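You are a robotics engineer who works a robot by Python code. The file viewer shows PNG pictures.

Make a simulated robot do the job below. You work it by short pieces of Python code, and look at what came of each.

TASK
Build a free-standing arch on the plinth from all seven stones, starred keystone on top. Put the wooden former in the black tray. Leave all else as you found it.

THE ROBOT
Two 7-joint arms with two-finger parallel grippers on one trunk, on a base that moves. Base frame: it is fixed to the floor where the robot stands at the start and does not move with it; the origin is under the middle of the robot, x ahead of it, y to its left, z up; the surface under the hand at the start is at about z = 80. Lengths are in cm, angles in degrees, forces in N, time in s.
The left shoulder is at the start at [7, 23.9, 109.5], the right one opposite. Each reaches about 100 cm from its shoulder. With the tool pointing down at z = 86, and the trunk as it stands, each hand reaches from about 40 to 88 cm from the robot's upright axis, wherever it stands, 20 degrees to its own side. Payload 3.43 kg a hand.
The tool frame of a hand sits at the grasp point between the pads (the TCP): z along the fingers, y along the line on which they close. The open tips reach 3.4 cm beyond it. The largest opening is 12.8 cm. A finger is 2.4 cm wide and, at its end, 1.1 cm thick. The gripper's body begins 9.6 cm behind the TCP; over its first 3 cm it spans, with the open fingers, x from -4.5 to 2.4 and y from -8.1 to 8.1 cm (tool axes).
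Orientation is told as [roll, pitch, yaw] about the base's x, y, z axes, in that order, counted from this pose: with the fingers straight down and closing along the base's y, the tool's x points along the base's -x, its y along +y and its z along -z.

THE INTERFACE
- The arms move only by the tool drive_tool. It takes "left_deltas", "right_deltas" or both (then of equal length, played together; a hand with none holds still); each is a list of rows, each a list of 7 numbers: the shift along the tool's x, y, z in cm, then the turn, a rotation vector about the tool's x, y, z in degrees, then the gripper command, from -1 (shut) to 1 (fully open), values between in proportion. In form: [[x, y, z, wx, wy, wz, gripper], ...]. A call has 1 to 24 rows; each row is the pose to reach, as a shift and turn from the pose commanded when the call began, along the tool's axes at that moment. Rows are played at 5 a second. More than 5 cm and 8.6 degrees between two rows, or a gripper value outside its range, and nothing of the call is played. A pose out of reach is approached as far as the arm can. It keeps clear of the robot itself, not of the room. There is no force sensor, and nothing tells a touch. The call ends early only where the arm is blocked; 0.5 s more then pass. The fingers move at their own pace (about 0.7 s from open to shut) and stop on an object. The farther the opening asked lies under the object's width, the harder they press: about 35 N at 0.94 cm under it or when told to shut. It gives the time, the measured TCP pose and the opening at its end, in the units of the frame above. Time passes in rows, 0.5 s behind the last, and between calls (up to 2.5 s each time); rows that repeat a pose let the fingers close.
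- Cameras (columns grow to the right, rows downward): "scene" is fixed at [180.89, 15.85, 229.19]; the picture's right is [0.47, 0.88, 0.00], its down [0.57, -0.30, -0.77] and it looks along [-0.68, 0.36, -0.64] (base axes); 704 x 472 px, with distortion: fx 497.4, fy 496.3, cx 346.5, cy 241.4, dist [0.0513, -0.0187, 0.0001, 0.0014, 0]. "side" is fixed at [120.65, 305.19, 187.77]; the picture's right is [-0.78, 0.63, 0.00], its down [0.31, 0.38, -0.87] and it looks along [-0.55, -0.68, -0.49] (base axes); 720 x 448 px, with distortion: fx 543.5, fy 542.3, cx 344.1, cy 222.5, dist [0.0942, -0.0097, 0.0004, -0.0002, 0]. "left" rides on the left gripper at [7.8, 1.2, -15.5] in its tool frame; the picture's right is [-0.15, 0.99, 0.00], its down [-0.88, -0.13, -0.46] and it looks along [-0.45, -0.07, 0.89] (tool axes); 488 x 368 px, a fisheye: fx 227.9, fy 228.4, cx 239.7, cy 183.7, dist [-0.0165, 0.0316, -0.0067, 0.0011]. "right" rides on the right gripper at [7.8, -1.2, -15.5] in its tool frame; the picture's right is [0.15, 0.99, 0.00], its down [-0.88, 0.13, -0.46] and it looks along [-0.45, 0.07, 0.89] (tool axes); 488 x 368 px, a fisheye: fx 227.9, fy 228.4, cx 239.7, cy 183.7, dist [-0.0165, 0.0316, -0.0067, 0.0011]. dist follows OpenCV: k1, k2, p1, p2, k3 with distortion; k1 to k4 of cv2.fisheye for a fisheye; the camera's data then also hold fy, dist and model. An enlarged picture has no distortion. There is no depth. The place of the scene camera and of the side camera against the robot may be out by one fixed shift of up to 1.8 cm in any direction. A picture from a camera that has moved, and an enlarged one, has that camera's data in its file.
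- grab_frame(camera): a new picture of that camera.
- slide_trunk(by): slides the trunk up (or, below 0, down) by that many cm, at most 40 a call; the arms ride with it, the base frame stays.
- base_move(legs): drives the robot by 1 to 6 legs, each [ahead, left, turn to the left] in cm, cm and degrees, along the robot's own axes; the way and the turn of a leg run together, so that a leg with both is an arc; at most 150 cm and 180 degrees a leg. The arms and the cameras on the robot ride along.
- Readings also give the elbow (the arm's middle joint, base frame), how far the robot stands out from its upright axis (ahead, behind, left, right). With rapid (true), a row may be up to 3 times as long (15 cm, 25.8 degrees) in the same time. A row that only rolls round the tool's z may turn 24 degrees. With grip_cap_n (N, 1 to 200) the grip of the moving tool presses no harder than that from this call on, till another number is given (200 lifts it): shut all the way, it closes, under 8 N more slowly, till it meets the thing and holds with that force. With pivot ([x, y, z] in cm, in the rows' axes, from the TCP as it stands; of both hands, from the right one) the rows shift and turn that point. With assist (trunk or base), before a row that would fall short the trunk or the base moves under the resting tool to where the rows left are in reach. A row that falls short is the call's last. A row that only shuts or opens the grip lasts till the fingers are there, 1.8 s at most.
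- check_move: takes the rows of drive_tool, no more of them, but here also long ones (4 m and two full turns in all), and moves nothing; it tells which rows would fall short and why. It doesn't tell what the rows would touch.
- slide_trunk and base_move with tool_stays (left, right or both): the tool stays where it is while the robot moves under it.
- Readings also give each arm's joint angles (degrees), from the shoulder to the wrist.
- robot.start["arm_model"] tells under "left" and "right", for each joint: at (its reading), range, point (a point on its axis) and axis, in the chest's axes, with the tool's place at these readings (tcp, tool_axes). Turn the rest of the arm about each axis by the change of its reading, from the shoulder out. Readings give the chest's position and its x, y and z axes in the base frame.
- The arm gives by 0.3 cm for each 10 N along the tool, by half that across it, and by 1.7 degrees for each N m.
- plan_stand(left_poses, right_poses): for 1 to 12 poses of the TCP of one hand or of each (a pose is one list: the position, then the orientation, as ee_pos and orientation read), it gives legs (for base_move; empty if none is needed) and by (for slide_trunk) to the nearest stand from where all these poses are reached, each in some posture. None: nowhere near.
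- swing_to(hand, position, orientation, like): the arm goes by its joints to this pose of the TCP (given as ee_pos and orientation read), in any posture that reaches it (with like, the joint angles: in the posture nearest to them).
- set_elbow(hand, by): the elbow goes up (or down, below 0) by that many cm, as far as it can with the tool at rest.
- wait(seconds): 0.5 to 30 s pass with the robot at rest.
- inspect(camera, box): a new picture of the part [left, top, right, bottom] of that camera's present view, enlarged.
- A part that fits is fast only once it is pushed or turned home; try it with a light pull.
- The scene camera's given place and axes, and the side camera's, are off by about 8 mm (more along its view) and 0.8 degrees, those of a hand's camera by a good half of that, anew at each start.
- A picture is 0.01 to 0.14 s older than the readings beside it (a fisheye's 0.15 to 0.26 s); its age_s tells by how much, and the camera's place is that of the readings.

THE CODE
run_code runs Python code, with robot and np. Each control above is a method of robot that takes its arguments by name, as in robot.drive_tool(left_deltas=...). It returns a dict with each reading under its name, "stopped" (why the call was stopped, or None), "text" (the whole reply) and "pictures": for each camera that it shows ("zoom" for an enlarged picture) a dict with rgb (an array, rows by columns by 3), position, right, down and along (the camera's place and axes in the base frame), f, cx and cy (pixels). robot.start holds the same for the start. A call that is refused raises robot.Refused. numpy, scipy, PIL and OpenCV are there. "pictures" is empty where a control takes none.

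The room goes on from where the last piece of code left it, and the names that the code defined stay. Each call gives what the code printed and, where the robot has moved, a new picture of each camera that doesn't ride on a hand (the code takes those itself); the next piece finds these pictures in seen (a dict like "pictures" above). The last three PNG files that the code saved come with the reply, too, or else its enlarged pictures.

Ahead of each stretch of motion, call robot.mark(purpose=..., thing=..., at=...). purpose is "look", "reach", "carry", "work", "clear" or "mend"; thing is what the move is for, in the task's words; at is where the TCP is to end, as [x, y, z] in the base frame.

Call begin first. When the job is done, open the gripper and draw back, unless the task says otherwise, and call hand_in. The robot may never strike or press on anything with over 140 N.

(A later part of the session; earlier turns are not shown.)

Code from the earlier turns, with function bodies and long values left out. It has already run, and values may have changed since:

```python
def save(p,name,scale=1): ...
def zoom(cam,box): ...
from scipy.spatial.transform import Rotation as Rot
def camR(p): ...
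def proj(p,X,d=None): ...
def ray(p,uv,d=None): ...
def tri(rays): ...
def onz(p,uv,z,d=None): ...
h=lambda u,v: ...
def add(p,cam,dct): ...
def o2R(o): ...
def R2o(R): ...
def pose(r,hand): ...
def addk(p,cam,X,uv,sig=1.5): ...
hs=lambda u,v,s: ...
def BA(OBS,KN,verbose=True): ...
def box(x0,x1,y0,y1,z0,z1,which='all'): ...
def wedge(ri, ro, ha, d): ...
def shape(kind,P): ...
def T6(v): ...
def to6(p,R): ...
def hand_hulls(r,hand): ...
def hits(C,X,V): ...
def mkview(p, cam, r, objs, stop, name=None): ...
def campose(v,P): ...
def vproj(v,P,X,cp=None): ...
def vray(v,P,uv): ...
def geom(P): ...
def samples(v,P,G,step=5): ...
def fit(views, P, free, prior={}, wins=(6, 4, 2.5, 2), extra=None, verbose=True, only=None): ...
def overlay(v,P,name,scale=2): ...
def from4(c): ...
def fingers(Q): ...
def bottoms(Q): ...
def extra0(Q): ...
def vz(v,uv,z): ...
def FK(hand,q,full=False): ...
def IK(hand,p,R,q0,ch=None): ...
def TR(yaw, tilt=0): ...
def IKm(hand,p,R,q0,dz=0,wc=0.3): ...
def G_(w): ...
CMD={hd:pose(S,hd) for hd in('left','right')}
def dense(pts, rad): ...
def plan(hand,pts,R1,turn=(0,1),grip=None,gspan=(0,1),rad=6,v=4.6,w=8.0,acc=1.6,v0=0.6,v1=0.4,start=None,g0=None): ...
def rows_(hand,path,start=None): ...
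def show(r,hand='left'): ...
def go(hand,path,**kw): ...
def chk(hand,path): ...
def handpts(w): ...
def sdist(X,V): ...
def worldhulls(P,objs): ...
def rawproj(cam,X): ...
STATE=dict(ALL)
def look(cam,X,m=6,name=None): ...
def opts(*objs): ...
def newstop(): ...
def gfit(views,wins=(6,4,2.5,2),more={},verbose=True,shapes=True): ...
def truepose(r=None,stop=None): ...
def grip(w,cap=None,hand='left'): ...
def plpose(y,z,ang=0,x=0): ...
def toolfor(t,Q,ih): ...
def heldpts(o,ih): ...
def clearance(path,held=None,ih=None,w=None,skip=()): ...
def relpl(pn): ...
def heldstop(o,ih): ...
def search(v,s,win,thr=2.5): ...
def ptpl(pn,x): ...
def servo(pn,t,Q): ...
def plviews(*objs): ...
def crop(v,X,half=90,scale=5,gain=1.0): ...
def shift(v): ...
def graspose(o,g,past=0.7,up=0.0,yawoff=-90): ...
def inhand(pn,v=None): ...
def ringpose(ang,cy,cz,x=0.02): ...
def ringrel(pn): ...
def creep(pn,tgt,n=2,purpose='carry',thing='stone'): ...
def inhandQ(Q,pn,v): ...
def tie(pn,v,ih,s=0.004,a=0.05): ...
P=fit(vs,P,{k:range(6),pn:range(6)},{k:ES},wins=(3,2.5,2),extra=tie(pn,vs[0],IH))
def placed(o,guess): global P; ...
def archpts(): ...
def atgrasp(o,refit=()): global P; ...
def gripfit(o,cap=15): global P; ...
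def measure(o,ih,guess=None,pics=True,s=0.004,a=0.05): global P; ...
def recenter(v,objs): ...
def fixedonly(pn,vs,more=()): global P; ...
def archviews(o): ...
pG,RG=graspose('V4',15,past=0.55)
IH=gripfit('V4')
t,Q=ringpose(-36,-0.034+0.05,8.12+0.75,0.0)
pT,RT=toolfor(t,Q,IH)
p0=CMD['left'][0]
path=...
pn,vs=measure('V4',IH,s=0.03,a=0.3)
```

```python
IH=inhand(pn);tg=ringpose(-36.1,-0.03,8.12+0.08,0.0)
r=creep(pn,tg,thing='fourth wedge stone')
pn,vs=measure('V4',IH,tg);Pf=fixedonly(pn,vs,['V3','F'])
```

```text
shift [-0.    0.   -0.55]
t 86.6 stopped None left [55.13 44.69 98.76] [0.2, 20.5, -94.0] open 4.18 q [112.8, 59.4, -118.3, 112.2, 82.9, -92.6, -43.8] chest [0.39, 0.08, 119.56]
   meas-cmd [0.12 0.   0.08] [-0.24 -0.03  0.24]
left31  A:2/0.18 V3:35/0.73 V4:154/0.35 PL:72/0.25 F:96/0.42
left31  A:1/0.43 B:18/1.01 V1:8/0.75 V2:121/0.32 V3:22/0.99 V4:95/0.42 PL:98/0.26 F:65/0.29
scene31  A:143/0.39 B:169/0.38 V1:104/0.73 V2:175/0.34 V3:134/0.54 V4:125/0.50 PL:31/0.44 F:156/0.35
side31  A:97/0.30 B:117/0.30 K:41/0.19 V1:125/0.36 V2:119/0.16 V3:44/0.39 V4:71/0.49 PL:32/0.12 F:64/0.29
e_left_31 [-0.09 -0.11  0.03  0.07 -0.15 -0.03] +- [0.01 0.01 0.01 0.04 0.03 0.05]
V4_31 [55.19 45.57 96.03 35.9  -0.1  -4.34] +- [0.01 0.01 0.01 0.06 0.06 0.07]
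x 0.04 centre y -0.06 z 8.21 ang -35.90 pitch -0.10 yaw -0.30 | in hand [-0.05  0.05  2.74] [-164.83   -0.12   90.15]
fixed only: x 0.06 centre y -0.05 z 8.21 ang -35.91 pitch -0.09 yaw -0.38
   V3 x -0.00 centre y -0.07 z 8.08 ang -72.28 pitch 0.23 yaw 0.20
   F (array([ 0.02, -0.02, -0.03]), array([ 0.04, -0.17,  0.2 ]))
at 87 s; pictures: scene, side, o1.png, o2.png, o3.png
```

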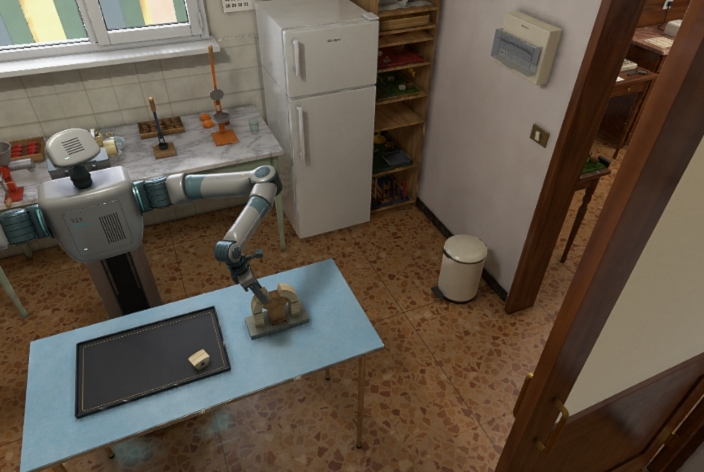

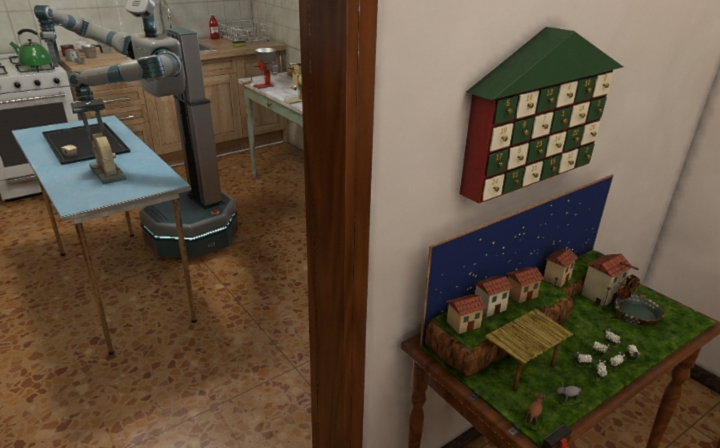

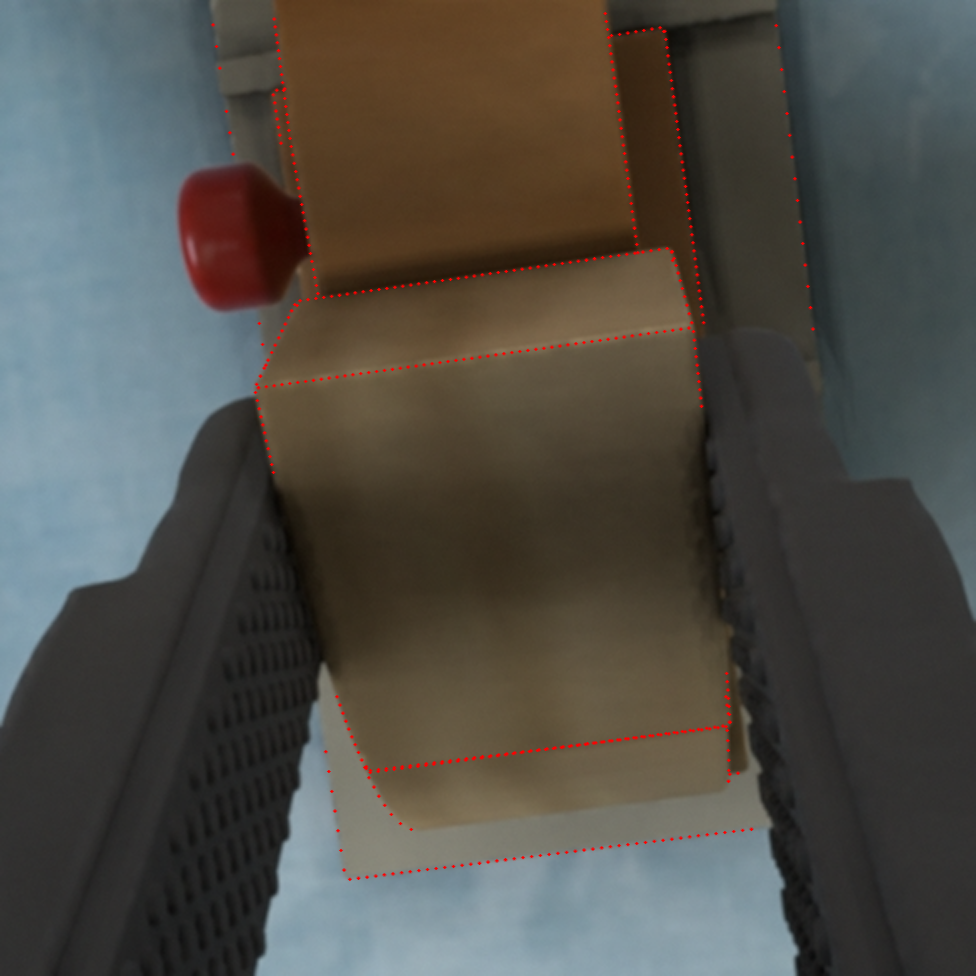

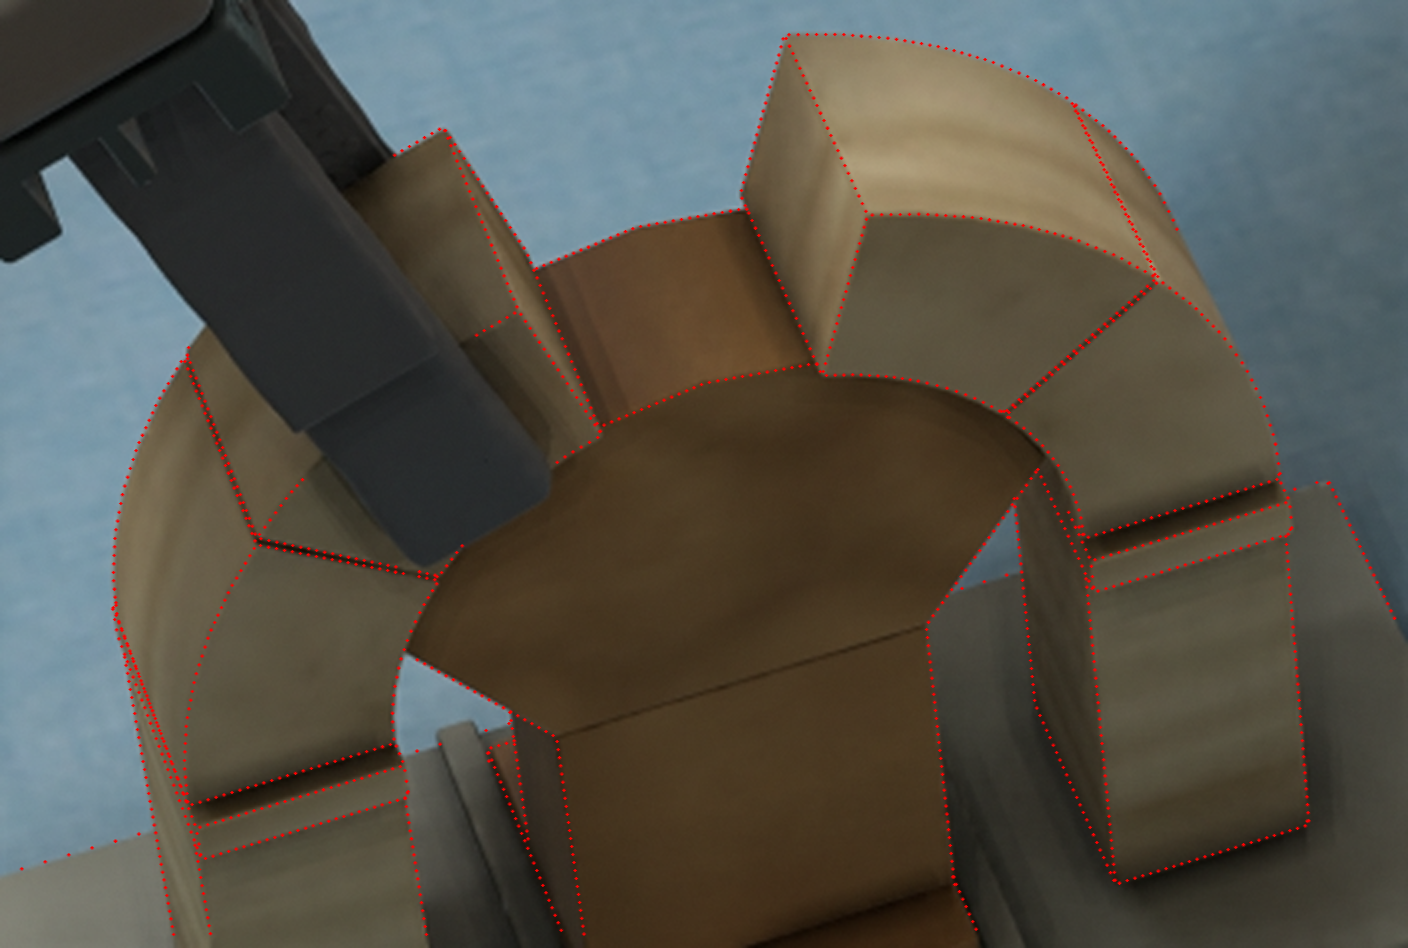

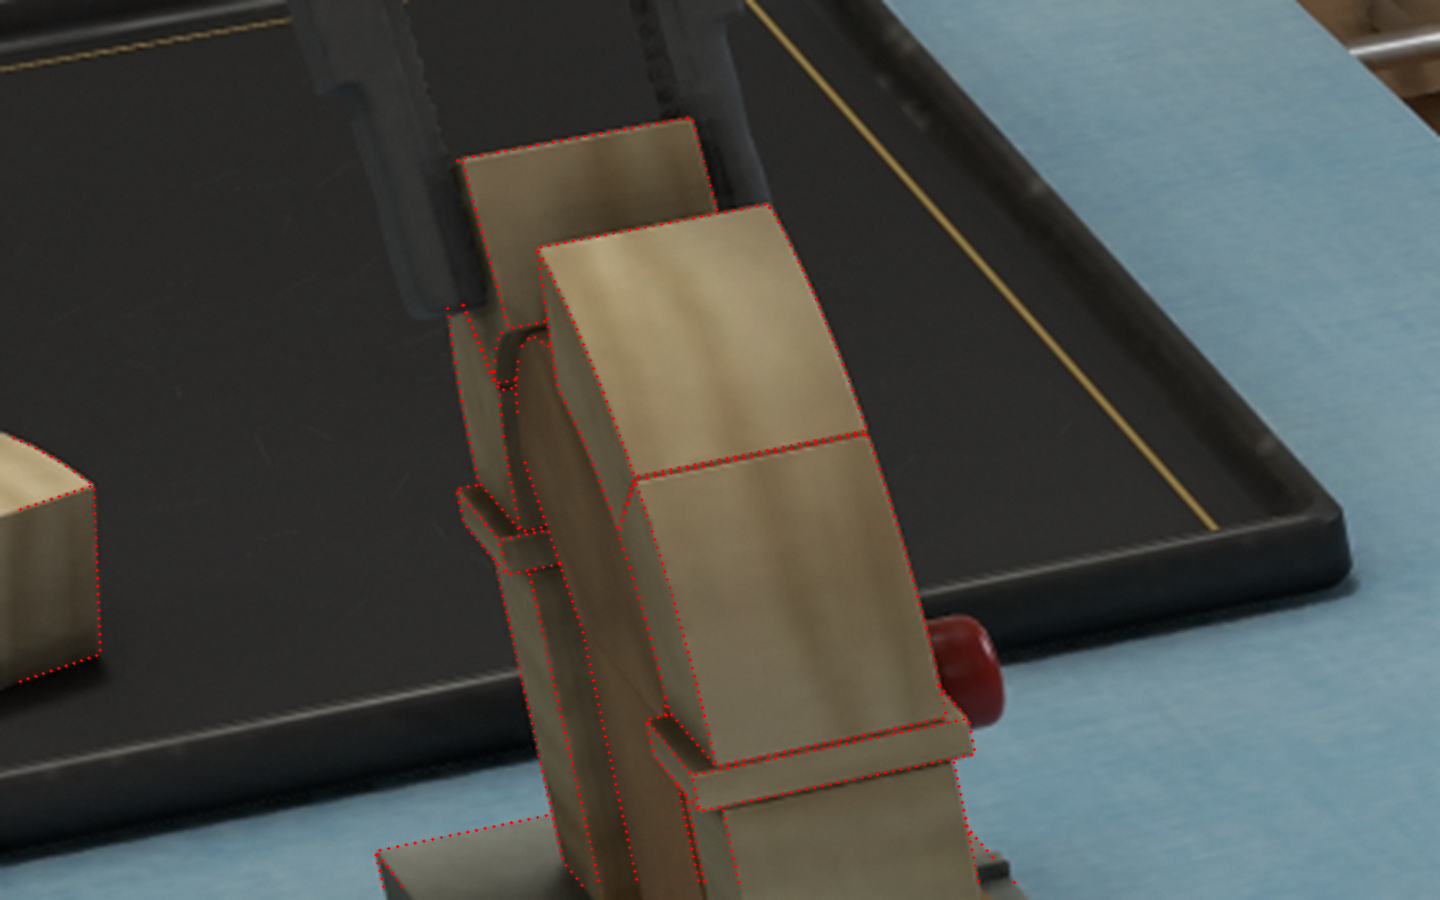

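```python
p,R=CMD['left'];pe=p+[-0.04,0.02,-0.04]
robot.mark(purpose='carry',thing='fourth wedge stone',at=[float(x) for x in pe])
r=go('left',[(pe,R,-1),(pe,R,G_(5.8))])
vs=placed('V4',ringpose(-35.5,-0.06,8.09,0.02));Pf=fixedonly('V4_s',vs,['V3','F','V2'])
pG,RG=graspose('K',0,past=0.2);print(pG,R2o(RG))
path=plan('left',[pe-R[:,2]*5.5,[60,24,97],pG+[0,0,7],pG],RG,turn=(0.15,0.8),rad=[3.5,8,4],v=4.5,acc=1.2,v0=0.5,v1=0.2)
clearance(path);chk('left',path)
```

```text
t 87.4 stopped None left [55.12 44.73 98.6 ] [0.1, 20.5, -94.0] open 5.8 q [112.7, 59.4, -118.3, 112.2, 82.8, -92.6, -43.7] chest [0.39, 0.06, 119.56]
   meas-cmd [ 0.15  0.02 -0.04] [-0.23  0.07  0.28]
left32  A:24/0.26 V3:51/0.27 V4:206/0.34 PL:93/0.30 F:98/0.44
left32  A:14/0.38 B:20/0.95 V1:8/0.38 V2:118/0.30 V3:32/0.23 V4:131/0.59 PL:116/0.27 F:67/0.32
scene32  A:145/0.37 B:164/0.39 V1:107/0.79 V2:175/0.33 V3:127/0.54 V4:117/0.55 PL:31/0.49 F:154/0.28
side32  A:97/0.30 B:117/0.32 K:41/0.17 V1:127/0.36 V2:119/0.17 V3:38/0.33 V4:84/0.35 PL:32/0.11 F:62/0.34
e_left_32 [-0.12 -0.13  0.02 -0.02 -0.13  0.04] +- [0.01 0.01 0.01 0.04 0.03 0.04]
V4_s [55.21 45.59 95.93 36.61 -0.04 -3.94] +- [0.01 0.01 0.01 0.14 0.21 0.13]
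x 0.06 centre y 0.03 z 8.15 ang -36.61 pitch -0.04 yaw 0.11
fixed only: x 0.07 centre y 0.04 z 8.16 ang -36.68 pitch -0.00 yaw 0.06
   V3 x -0.00 centre y -0.06 z 8.10 ang -72.29 pitch 0.19 yaw 0.21
   F (array([ 0.02, -0.02, -0.03]), array([ 0.04, -0.17,  0.19]))
   V2 x 0.02 centre y 0.04 z 8.08 ang 35.53 pitch -0.05 yaw 0.35
[62.2  18.36 85.39] [  0.     0.   -73.36]
13 rows V4:0.6/z96.0 V4:1.0/z98.1 V4:3.5/z99.2 V3:5.2/z97.8 A:7.0/z96.3 V4:9.3/z94.8 K:9.1/z93.1 K:6.3/z91.0 K:3.6/z88.4 K:1.1/z85.8 K:0.8/z83.8 K:0.8/z82.5 K:0.8/z82.0
13 rows: every row is in reach
at 87 s; pictures: scene, side, o1.png, o2.png
```

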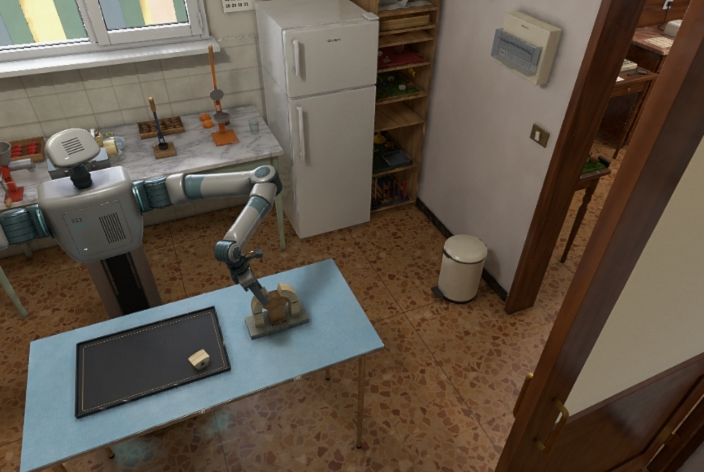

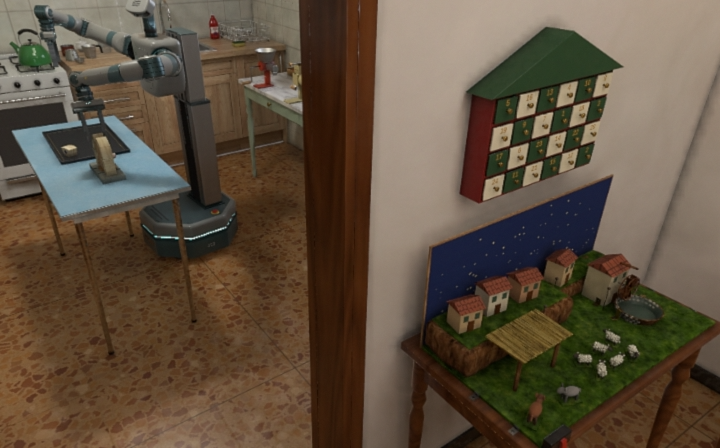

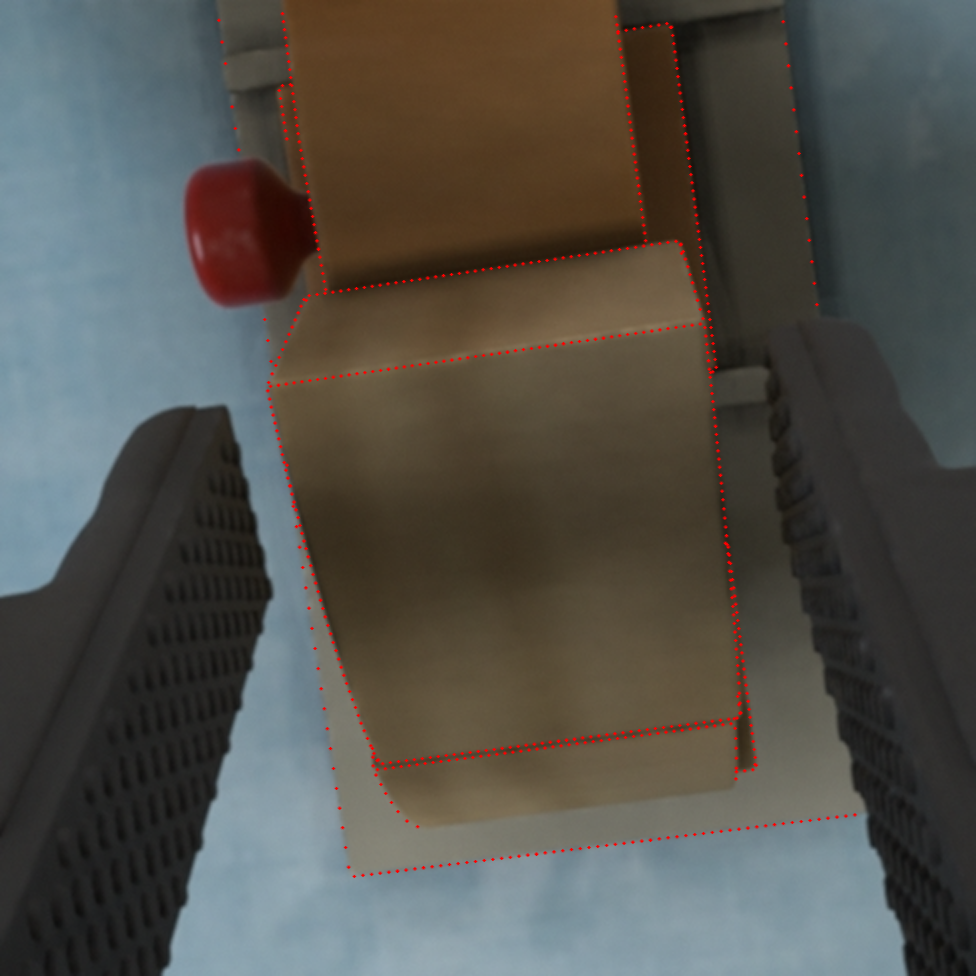

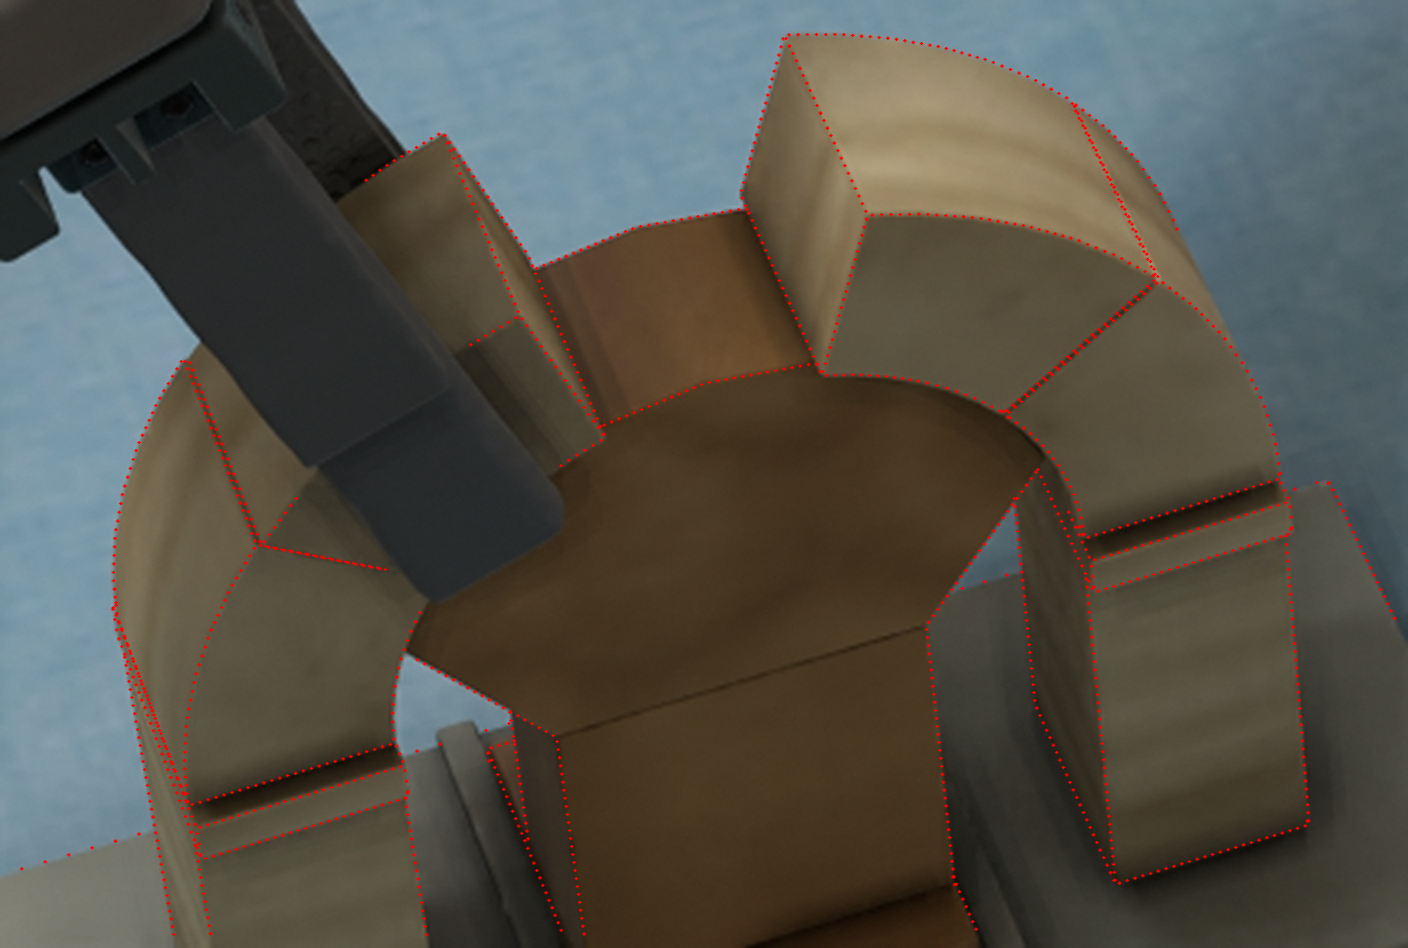

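```python
path=plan('left',[pe-R[:,2]*6.5+[0.08,0,0],[60,24,97],pG+[0,0,7],pG],RG,turn=(0.17,0.8),rad=[3.2,8,4],v=4.5,acc=1.2,v0=0.5,v1=0.2)
clearance(path)
robot.mark(purpose='reach',thing='starred keystone',at=[float(x) for x in pG])
r=go('left',path)
vs=atgrasp('K',['V4','V2','V1','V3'])
```

```text
14 rows V4:0.7/z96.0 V4:0.8/z97.9 V3:3.5/z100.2 V3:4.6/z99.2 V4:6.7/z97.6 A:8.0/z96.0 V4:10.2/z94.4 K:8.2/z92.5 K:5.6/z90.4 K:3.0/z87.8 K:0.8/z85.4 K:0.8/z83.6 K:0.8/z82.5 K:0.8/z82.0
t 91.3 stopped None left [62.27 18.3  85.38] [0.0, 0.1, -73.3] open 5.8 q [94.3, 33.4, -112.3, 97.0, 91.1, -69.7, -10.5] chest [0.44, -0.11, 119.32]
   meas-cmd [ 0.07 -0.06 -0.01] [0.1  0.03 0.06]
stone in hand frame [ 0.11 -0.    3.14]
scene33  A:126/0.37 B:167/0.39 V1:108/0.29 V2:177/0.32 V3:120/0.45 V4:172/0.35 PL:31/0.37 F:155/0.37
side33  A:97/0.35 B:117/0.29 K:38/0.17 V1:125/0.37 V2:119/0.18 V3:40/0.14 V4:76/0.50 PL:32/0.06 F:62/0.28
V4_s [55.22 45.61 95.94 36.24  0.15 -3.73] +- [0.01 0.01 0.01 0.23 0.27 0.22]
V2_s [ 55.77  54.02  95.94 -35.5    0.    -3.66] +- [0.01 0.01 0.01 0.17 0.18 0.15]
V1_s [ 55.94  56.67  92.32 -72.37   0.19  -3.35] +- [0.01 0.01 0.01 0.29 0.2  0.23]
V3_s [54.96 42.97 92.31 72.42  0.24 -3.66] +- [0.01 0.01 0.02 0.24 0.35 0.24]
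V4 x 0.07 centre y 0.01 z 8.14 ang -36.24 pitch 0.15 yaw 0.31
V2 x 0.02 centre y 0.05 z 8.08 ang 35.50 pitch 0.00 yaw 0.38
V1 x 0.01 centre y 0.03 z 8.13 ang 72.37 pitch 0.19 yaw 0.70
V3 x -0.00 centre y -0.05 z 8.12 ang -72.42 pitch 0.24 yaw 0.38
at 91 s; pictures: scene, side, o1.png, o2.png, o3.png
```

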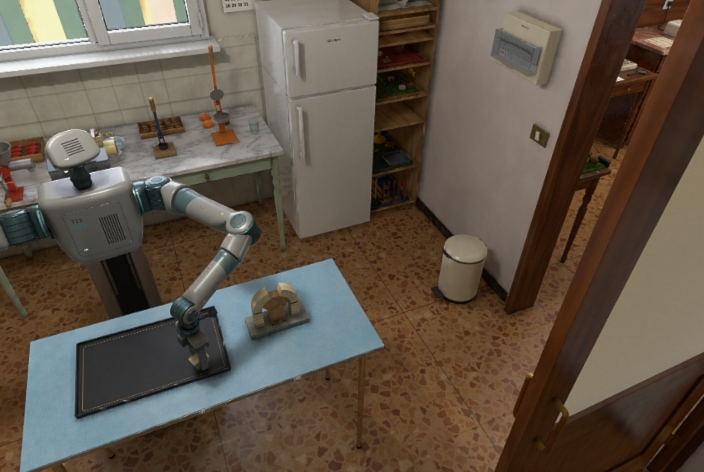

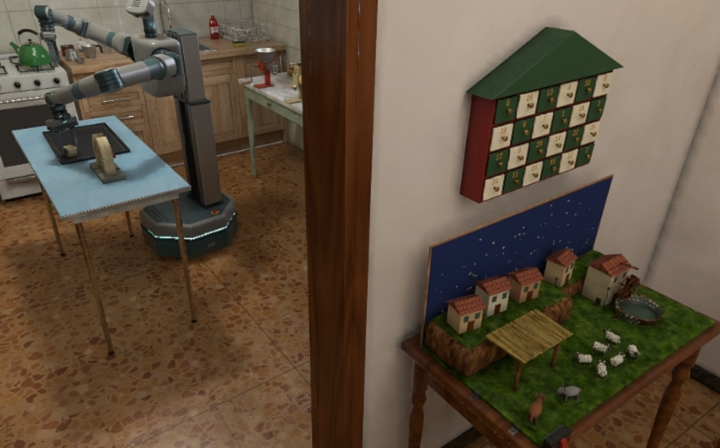

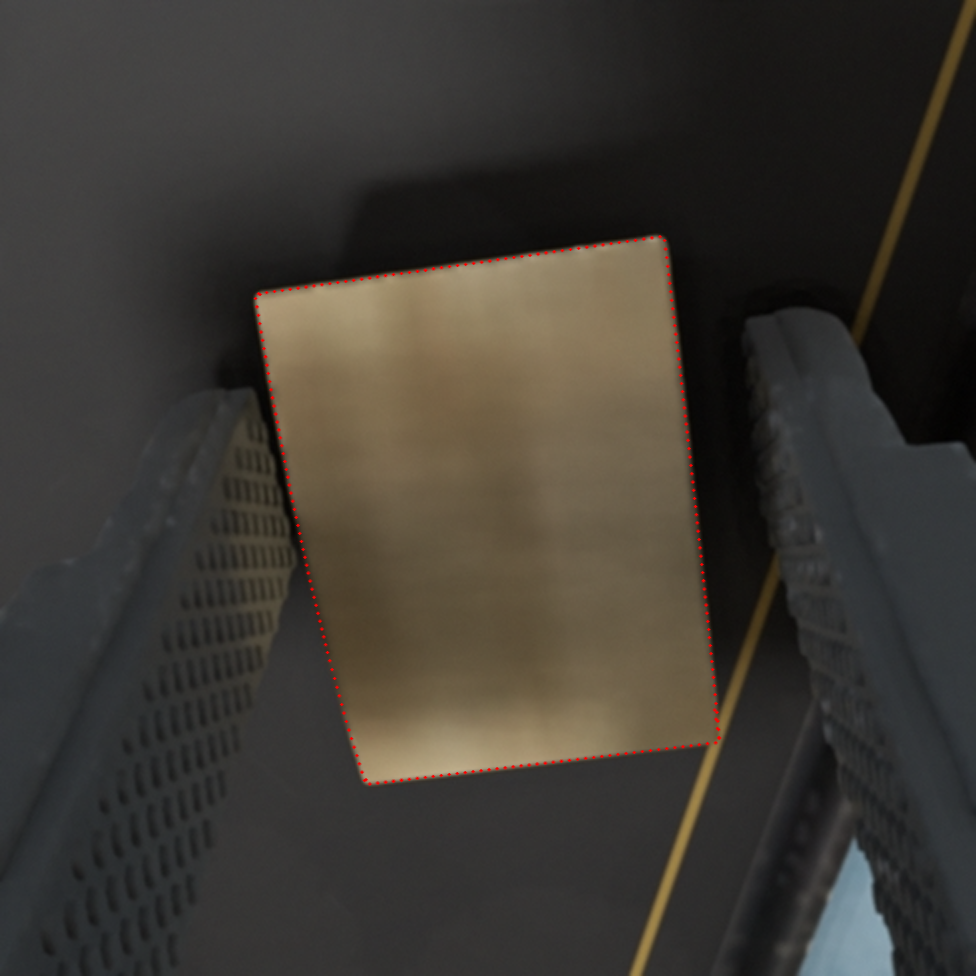

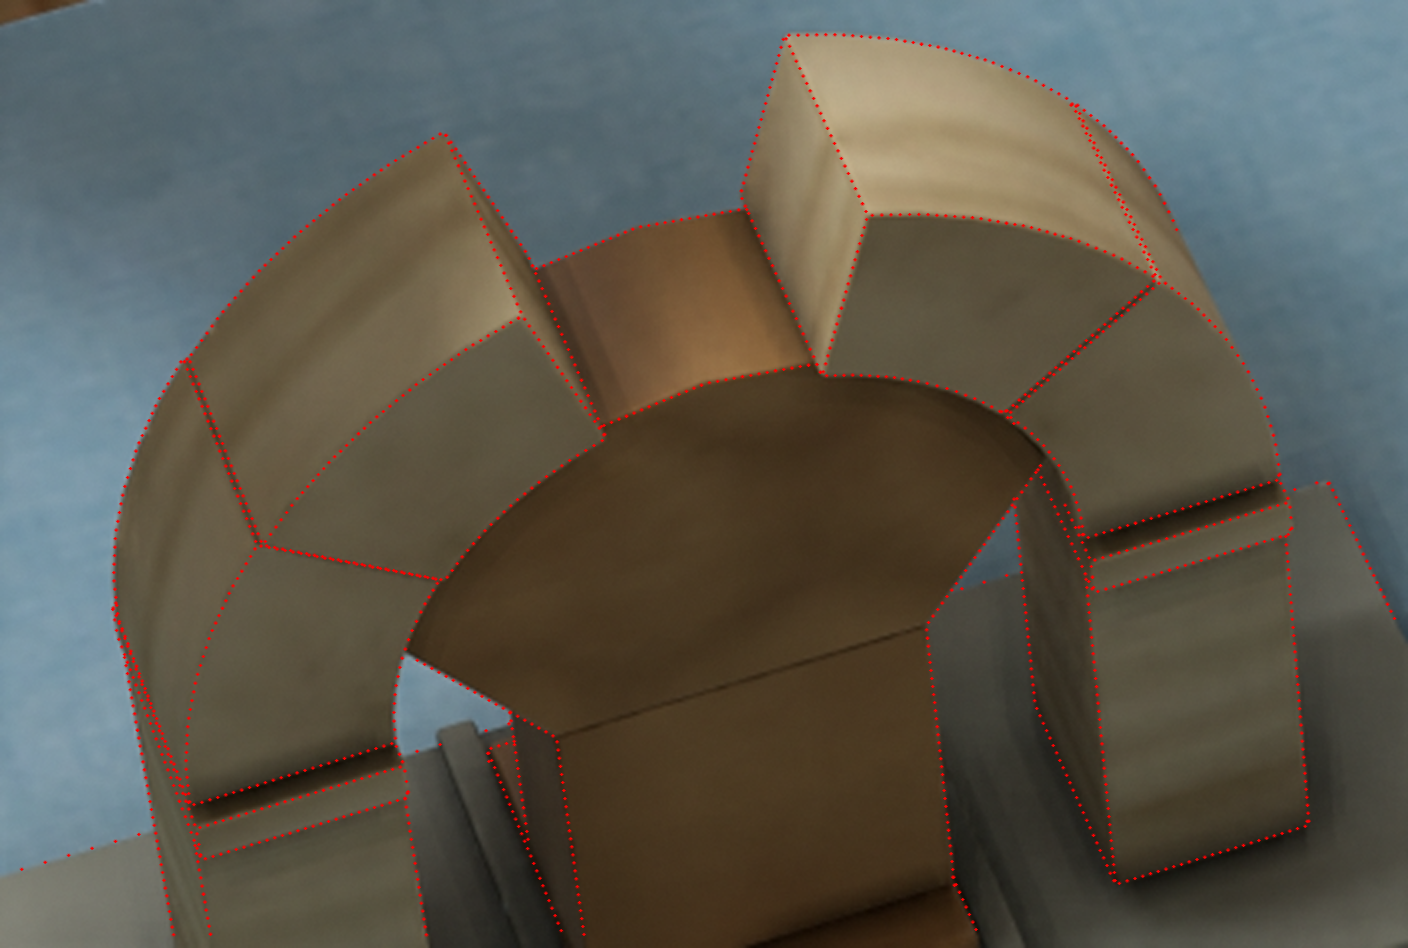

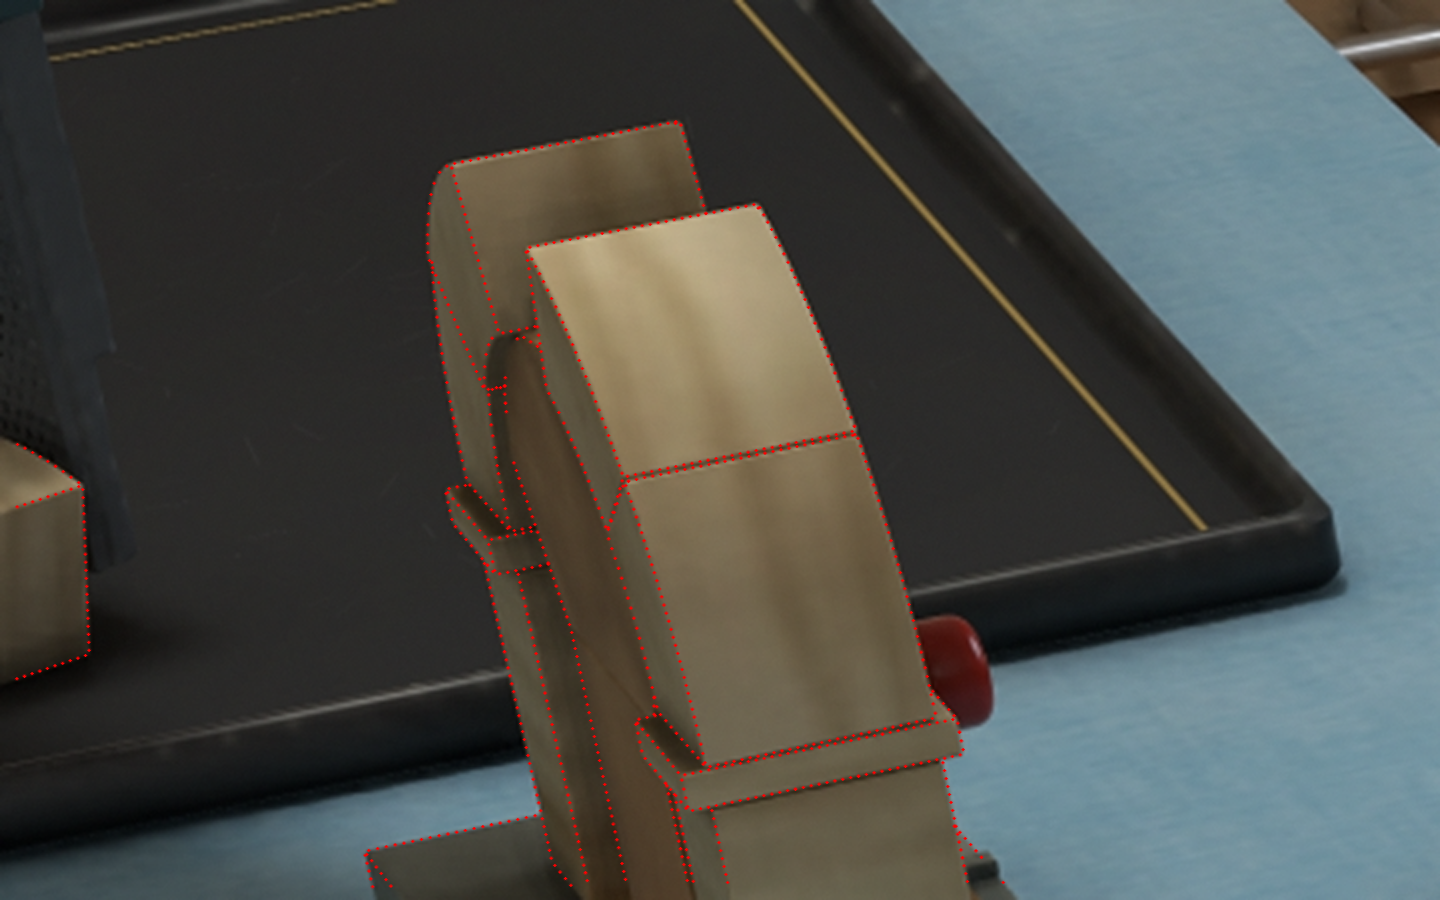

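```python
IH=gripfit('K')
ri,ro,ha,d=P['sv'];cor={}
for o,s in(('V2',-1),('V4',1)):
    cor[o]=[ptpl(STATE[o],[0,s*r_*np.sin(np.radians(ha)),r_*np.cos(np.radians(ha))-7.16]) for r_ in(ri,ro)];print(o,cor[o])
hk=np.tan(np.radians(P['sk'][2]))
for i in(0,1):
    a,b=cor['V2'][i],cor['V4'][i];gap=0.04
    # apex (cy,cz): a_y-gap-cy=(a_z-cz)hk ; cy-b_y-gap=(b_z-cz)hk
    cz=(a[2]+b[2])/2-(a[1]-b[1]-2*gap)/2/hk;cy=a[1]-gap-(a[2]-cz)*hk;print('seat',i,cy,cz)
print(P['sk'])
t,Q=ringpose(0,0.0,8.25+1.2,0.04);Q=Q@Rot.from_euler('z',0.3,degrees=True).as_matrix();pT,RT=toolfor(t,Q,IH);print(pT,R2o(RT))
p0=CMD['left'][0]
path=plan('left',[p0+[0,0,7],[57,38,107],pT+[0,0,6.5],pT],RT,turn=(0.1,0.7),rad=[5,8,4],v=4.2,acc=1.0,v0=0.4,v1=0.2,w=8.2)
clearance(path,'K',IH,w=4.2);chk('left',path)
```

```text
t 92.4 stopped None left [62.32 18.3  85.34] [-0.1, 0.3, -73.2] open 4.15 q [94.2, 33.2, -112.3, 96.7, 91.2, -69.9, -10.6] chest [0.44, -0.1, 119.32]
   meas-cmd [ 0.12 -0.06 -0.05] [0.26 0.18 0.16]
left34  K:121/0.13
scene34  K:53/0.13 PL:42/0.06
side34  A:72/0.35 B:110/0.36 K:68/0.18 V1:86/0.38 V2:77/0.24 V3:26/0.40 V4:56/0.48 PL:76/0.19 F:75/0.70
e_left_34 [-0.01 -0.01 -0.09 -0.01 -0.01 -0.  ] +- [0.02 0.02 0.03 0.12 0.12 0.12]
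K_34 [62.3  18.39 82.2  -0.12  0.14 16.67] +- [0.02 0.02 0.02 0.22 0.29 0.17]
moved [ 0.1   0.02  0.02 -0.12  0.14  0.03] in hand [0.02 0.05 3.11] [179.63   0.08  90.15]
V2 [array([ 0.04,  1.69, 13.29]), array([ 0.03,  2.66, 16.36])]
V4 [array([ 0.05, -1.7 , 13.32]), array([ 0.07, -2.71, 16.39])]
seat 0 -0.0009287294226030252 8.172581588667306
seat 1 -0.02287670914627915 8.172288745427094
[ 5.53  9.77 17.87  4.16]
[ 55.44  49.79 101.74] [ -0.08   0.37 -93.59]
17 rows A:11.6/z81.2 A:11.5/z83.0 A:14.1/z85.6 V4:12.7/z88.7 V4:11.2/z91.2 V4:9.6/z93.6 A:8.2/z95.9 V4:7.8/z98.2 V3:6.4/z100.3 V3:4.7/z101.8 V4:4.5/z102.6 V4:3.6/z102.9 V2:2.6/z101.8 V2:1.4/z99.8 V2:0.9/z98.2 V2:0.6/z97.2 V2:0.4/z96.7
17 rows: every row is in reach
at 92 s; pictures: scene, side, o1.png
```

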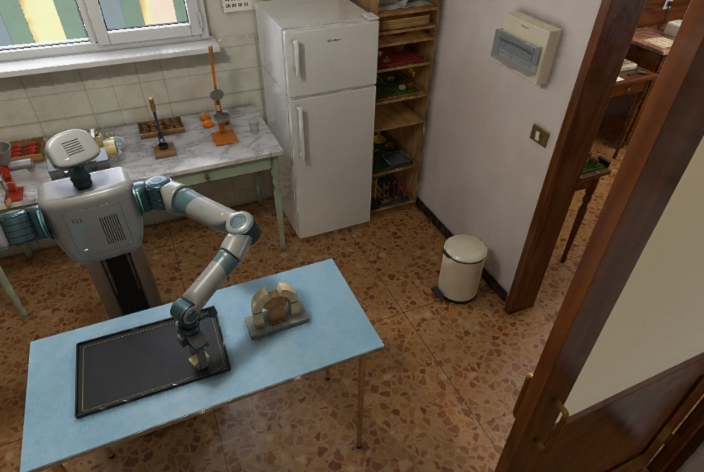

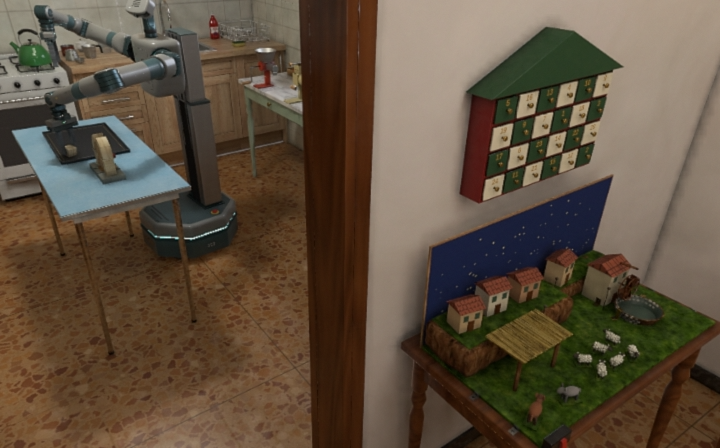

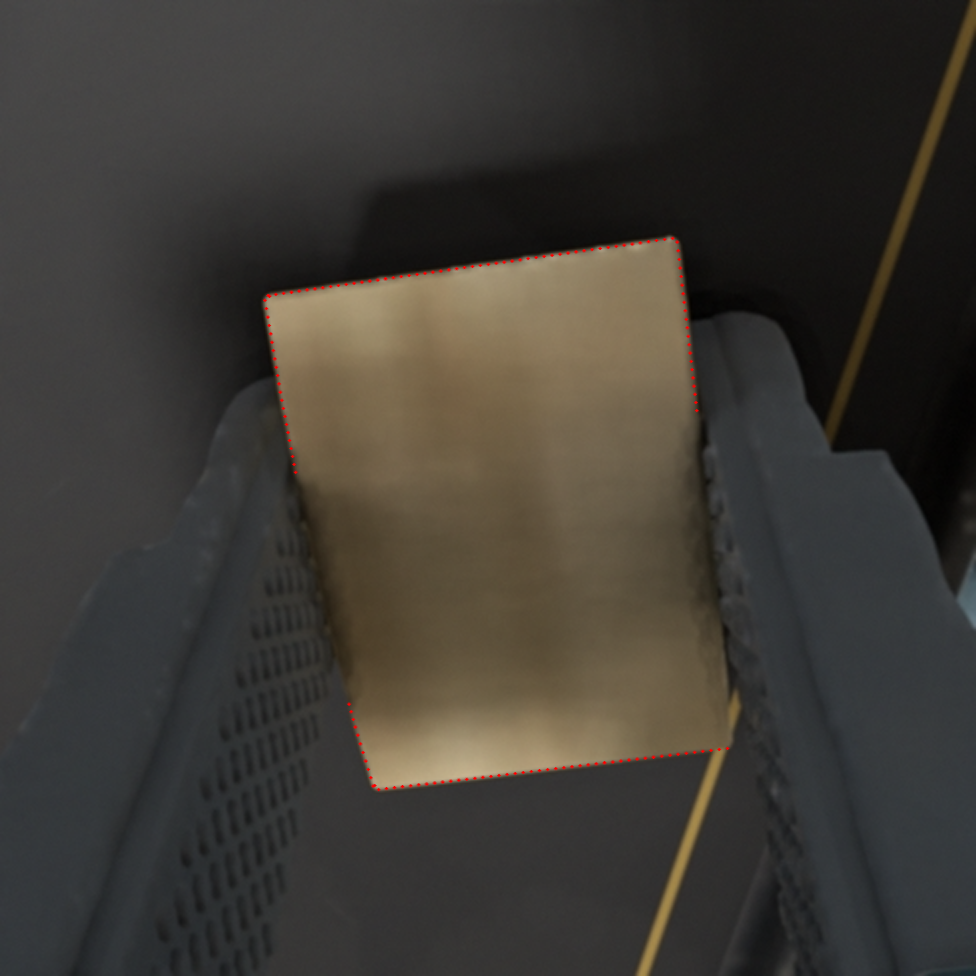

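```python
robot.mark(purpose='carry',thing='starred keystone',at=[float(x) for x in pT])
r=go('left',path)
pn,vs=measure('K',IH,s=0.03,a=0.3);Pf=fixedonly(pn,vs)
```

```text
t 96.9 stopped None left [ 55.57  49.8  101.84] [0.0, 0.5, -93.5] open 4.15 q [110.6, 69.5, -107.8, 99.4, 96.8, -90.4, -64.6] chest [0.42, -0.03, 119.49]
   meas-cmd [0.13 0.01 0.1 ] [ 0.12 -0.09  0.09]
left35  K:120/0.28 V2:88/0.50 V3:28/0.96 V4:30/2.05 PL:22/0.32 F:30/0.28
left35  B:42/0.47 K:76/0.35 V1:56/0.53 V2:123/0.53 V3:17/0.26 V4:22/0.96 PL:103/0.20 F:25/0.51
scene35  A:126/0.58 B:140/0.33 K:88/0.46 V1:93/0.34 V2:104/0.54 V3:119/0.38 V4:148/0.32 PL:65/0.40 F:123/0.40
side35  A:85/0.20 B:104/0.31 K:80/0.71 V1:111/0.47 V2:110/0.20 V3:34/0.23 V4:31/0.58 PL:29/0.15 F:54/0.39
e_left_35 [-0.09  0.06 -0.22  0.18 -0.18  0.06] +- [0.01 0.01 0.02 0.04 0.04 0.06]
K_35 [55.55 49.84 98.65  0.18 -0.08 -3.66] +- [0.01 0.01 0.01 0.17 0.2  0.12]
x 0.10 centre y 0.04 z 9.46 ang -0.18 pitch -0.08 yaw 0.39 | in hand [0.02 0.05 3.09] [179.51   0.09  90.29]
fixed only: x 0.11 centre y 0.00 z 9.50 ang 0.01 pitch -0.04 yaw 0.41
at 97 s; pictures: scene, side, o1.png, o2.png, o3.png
```

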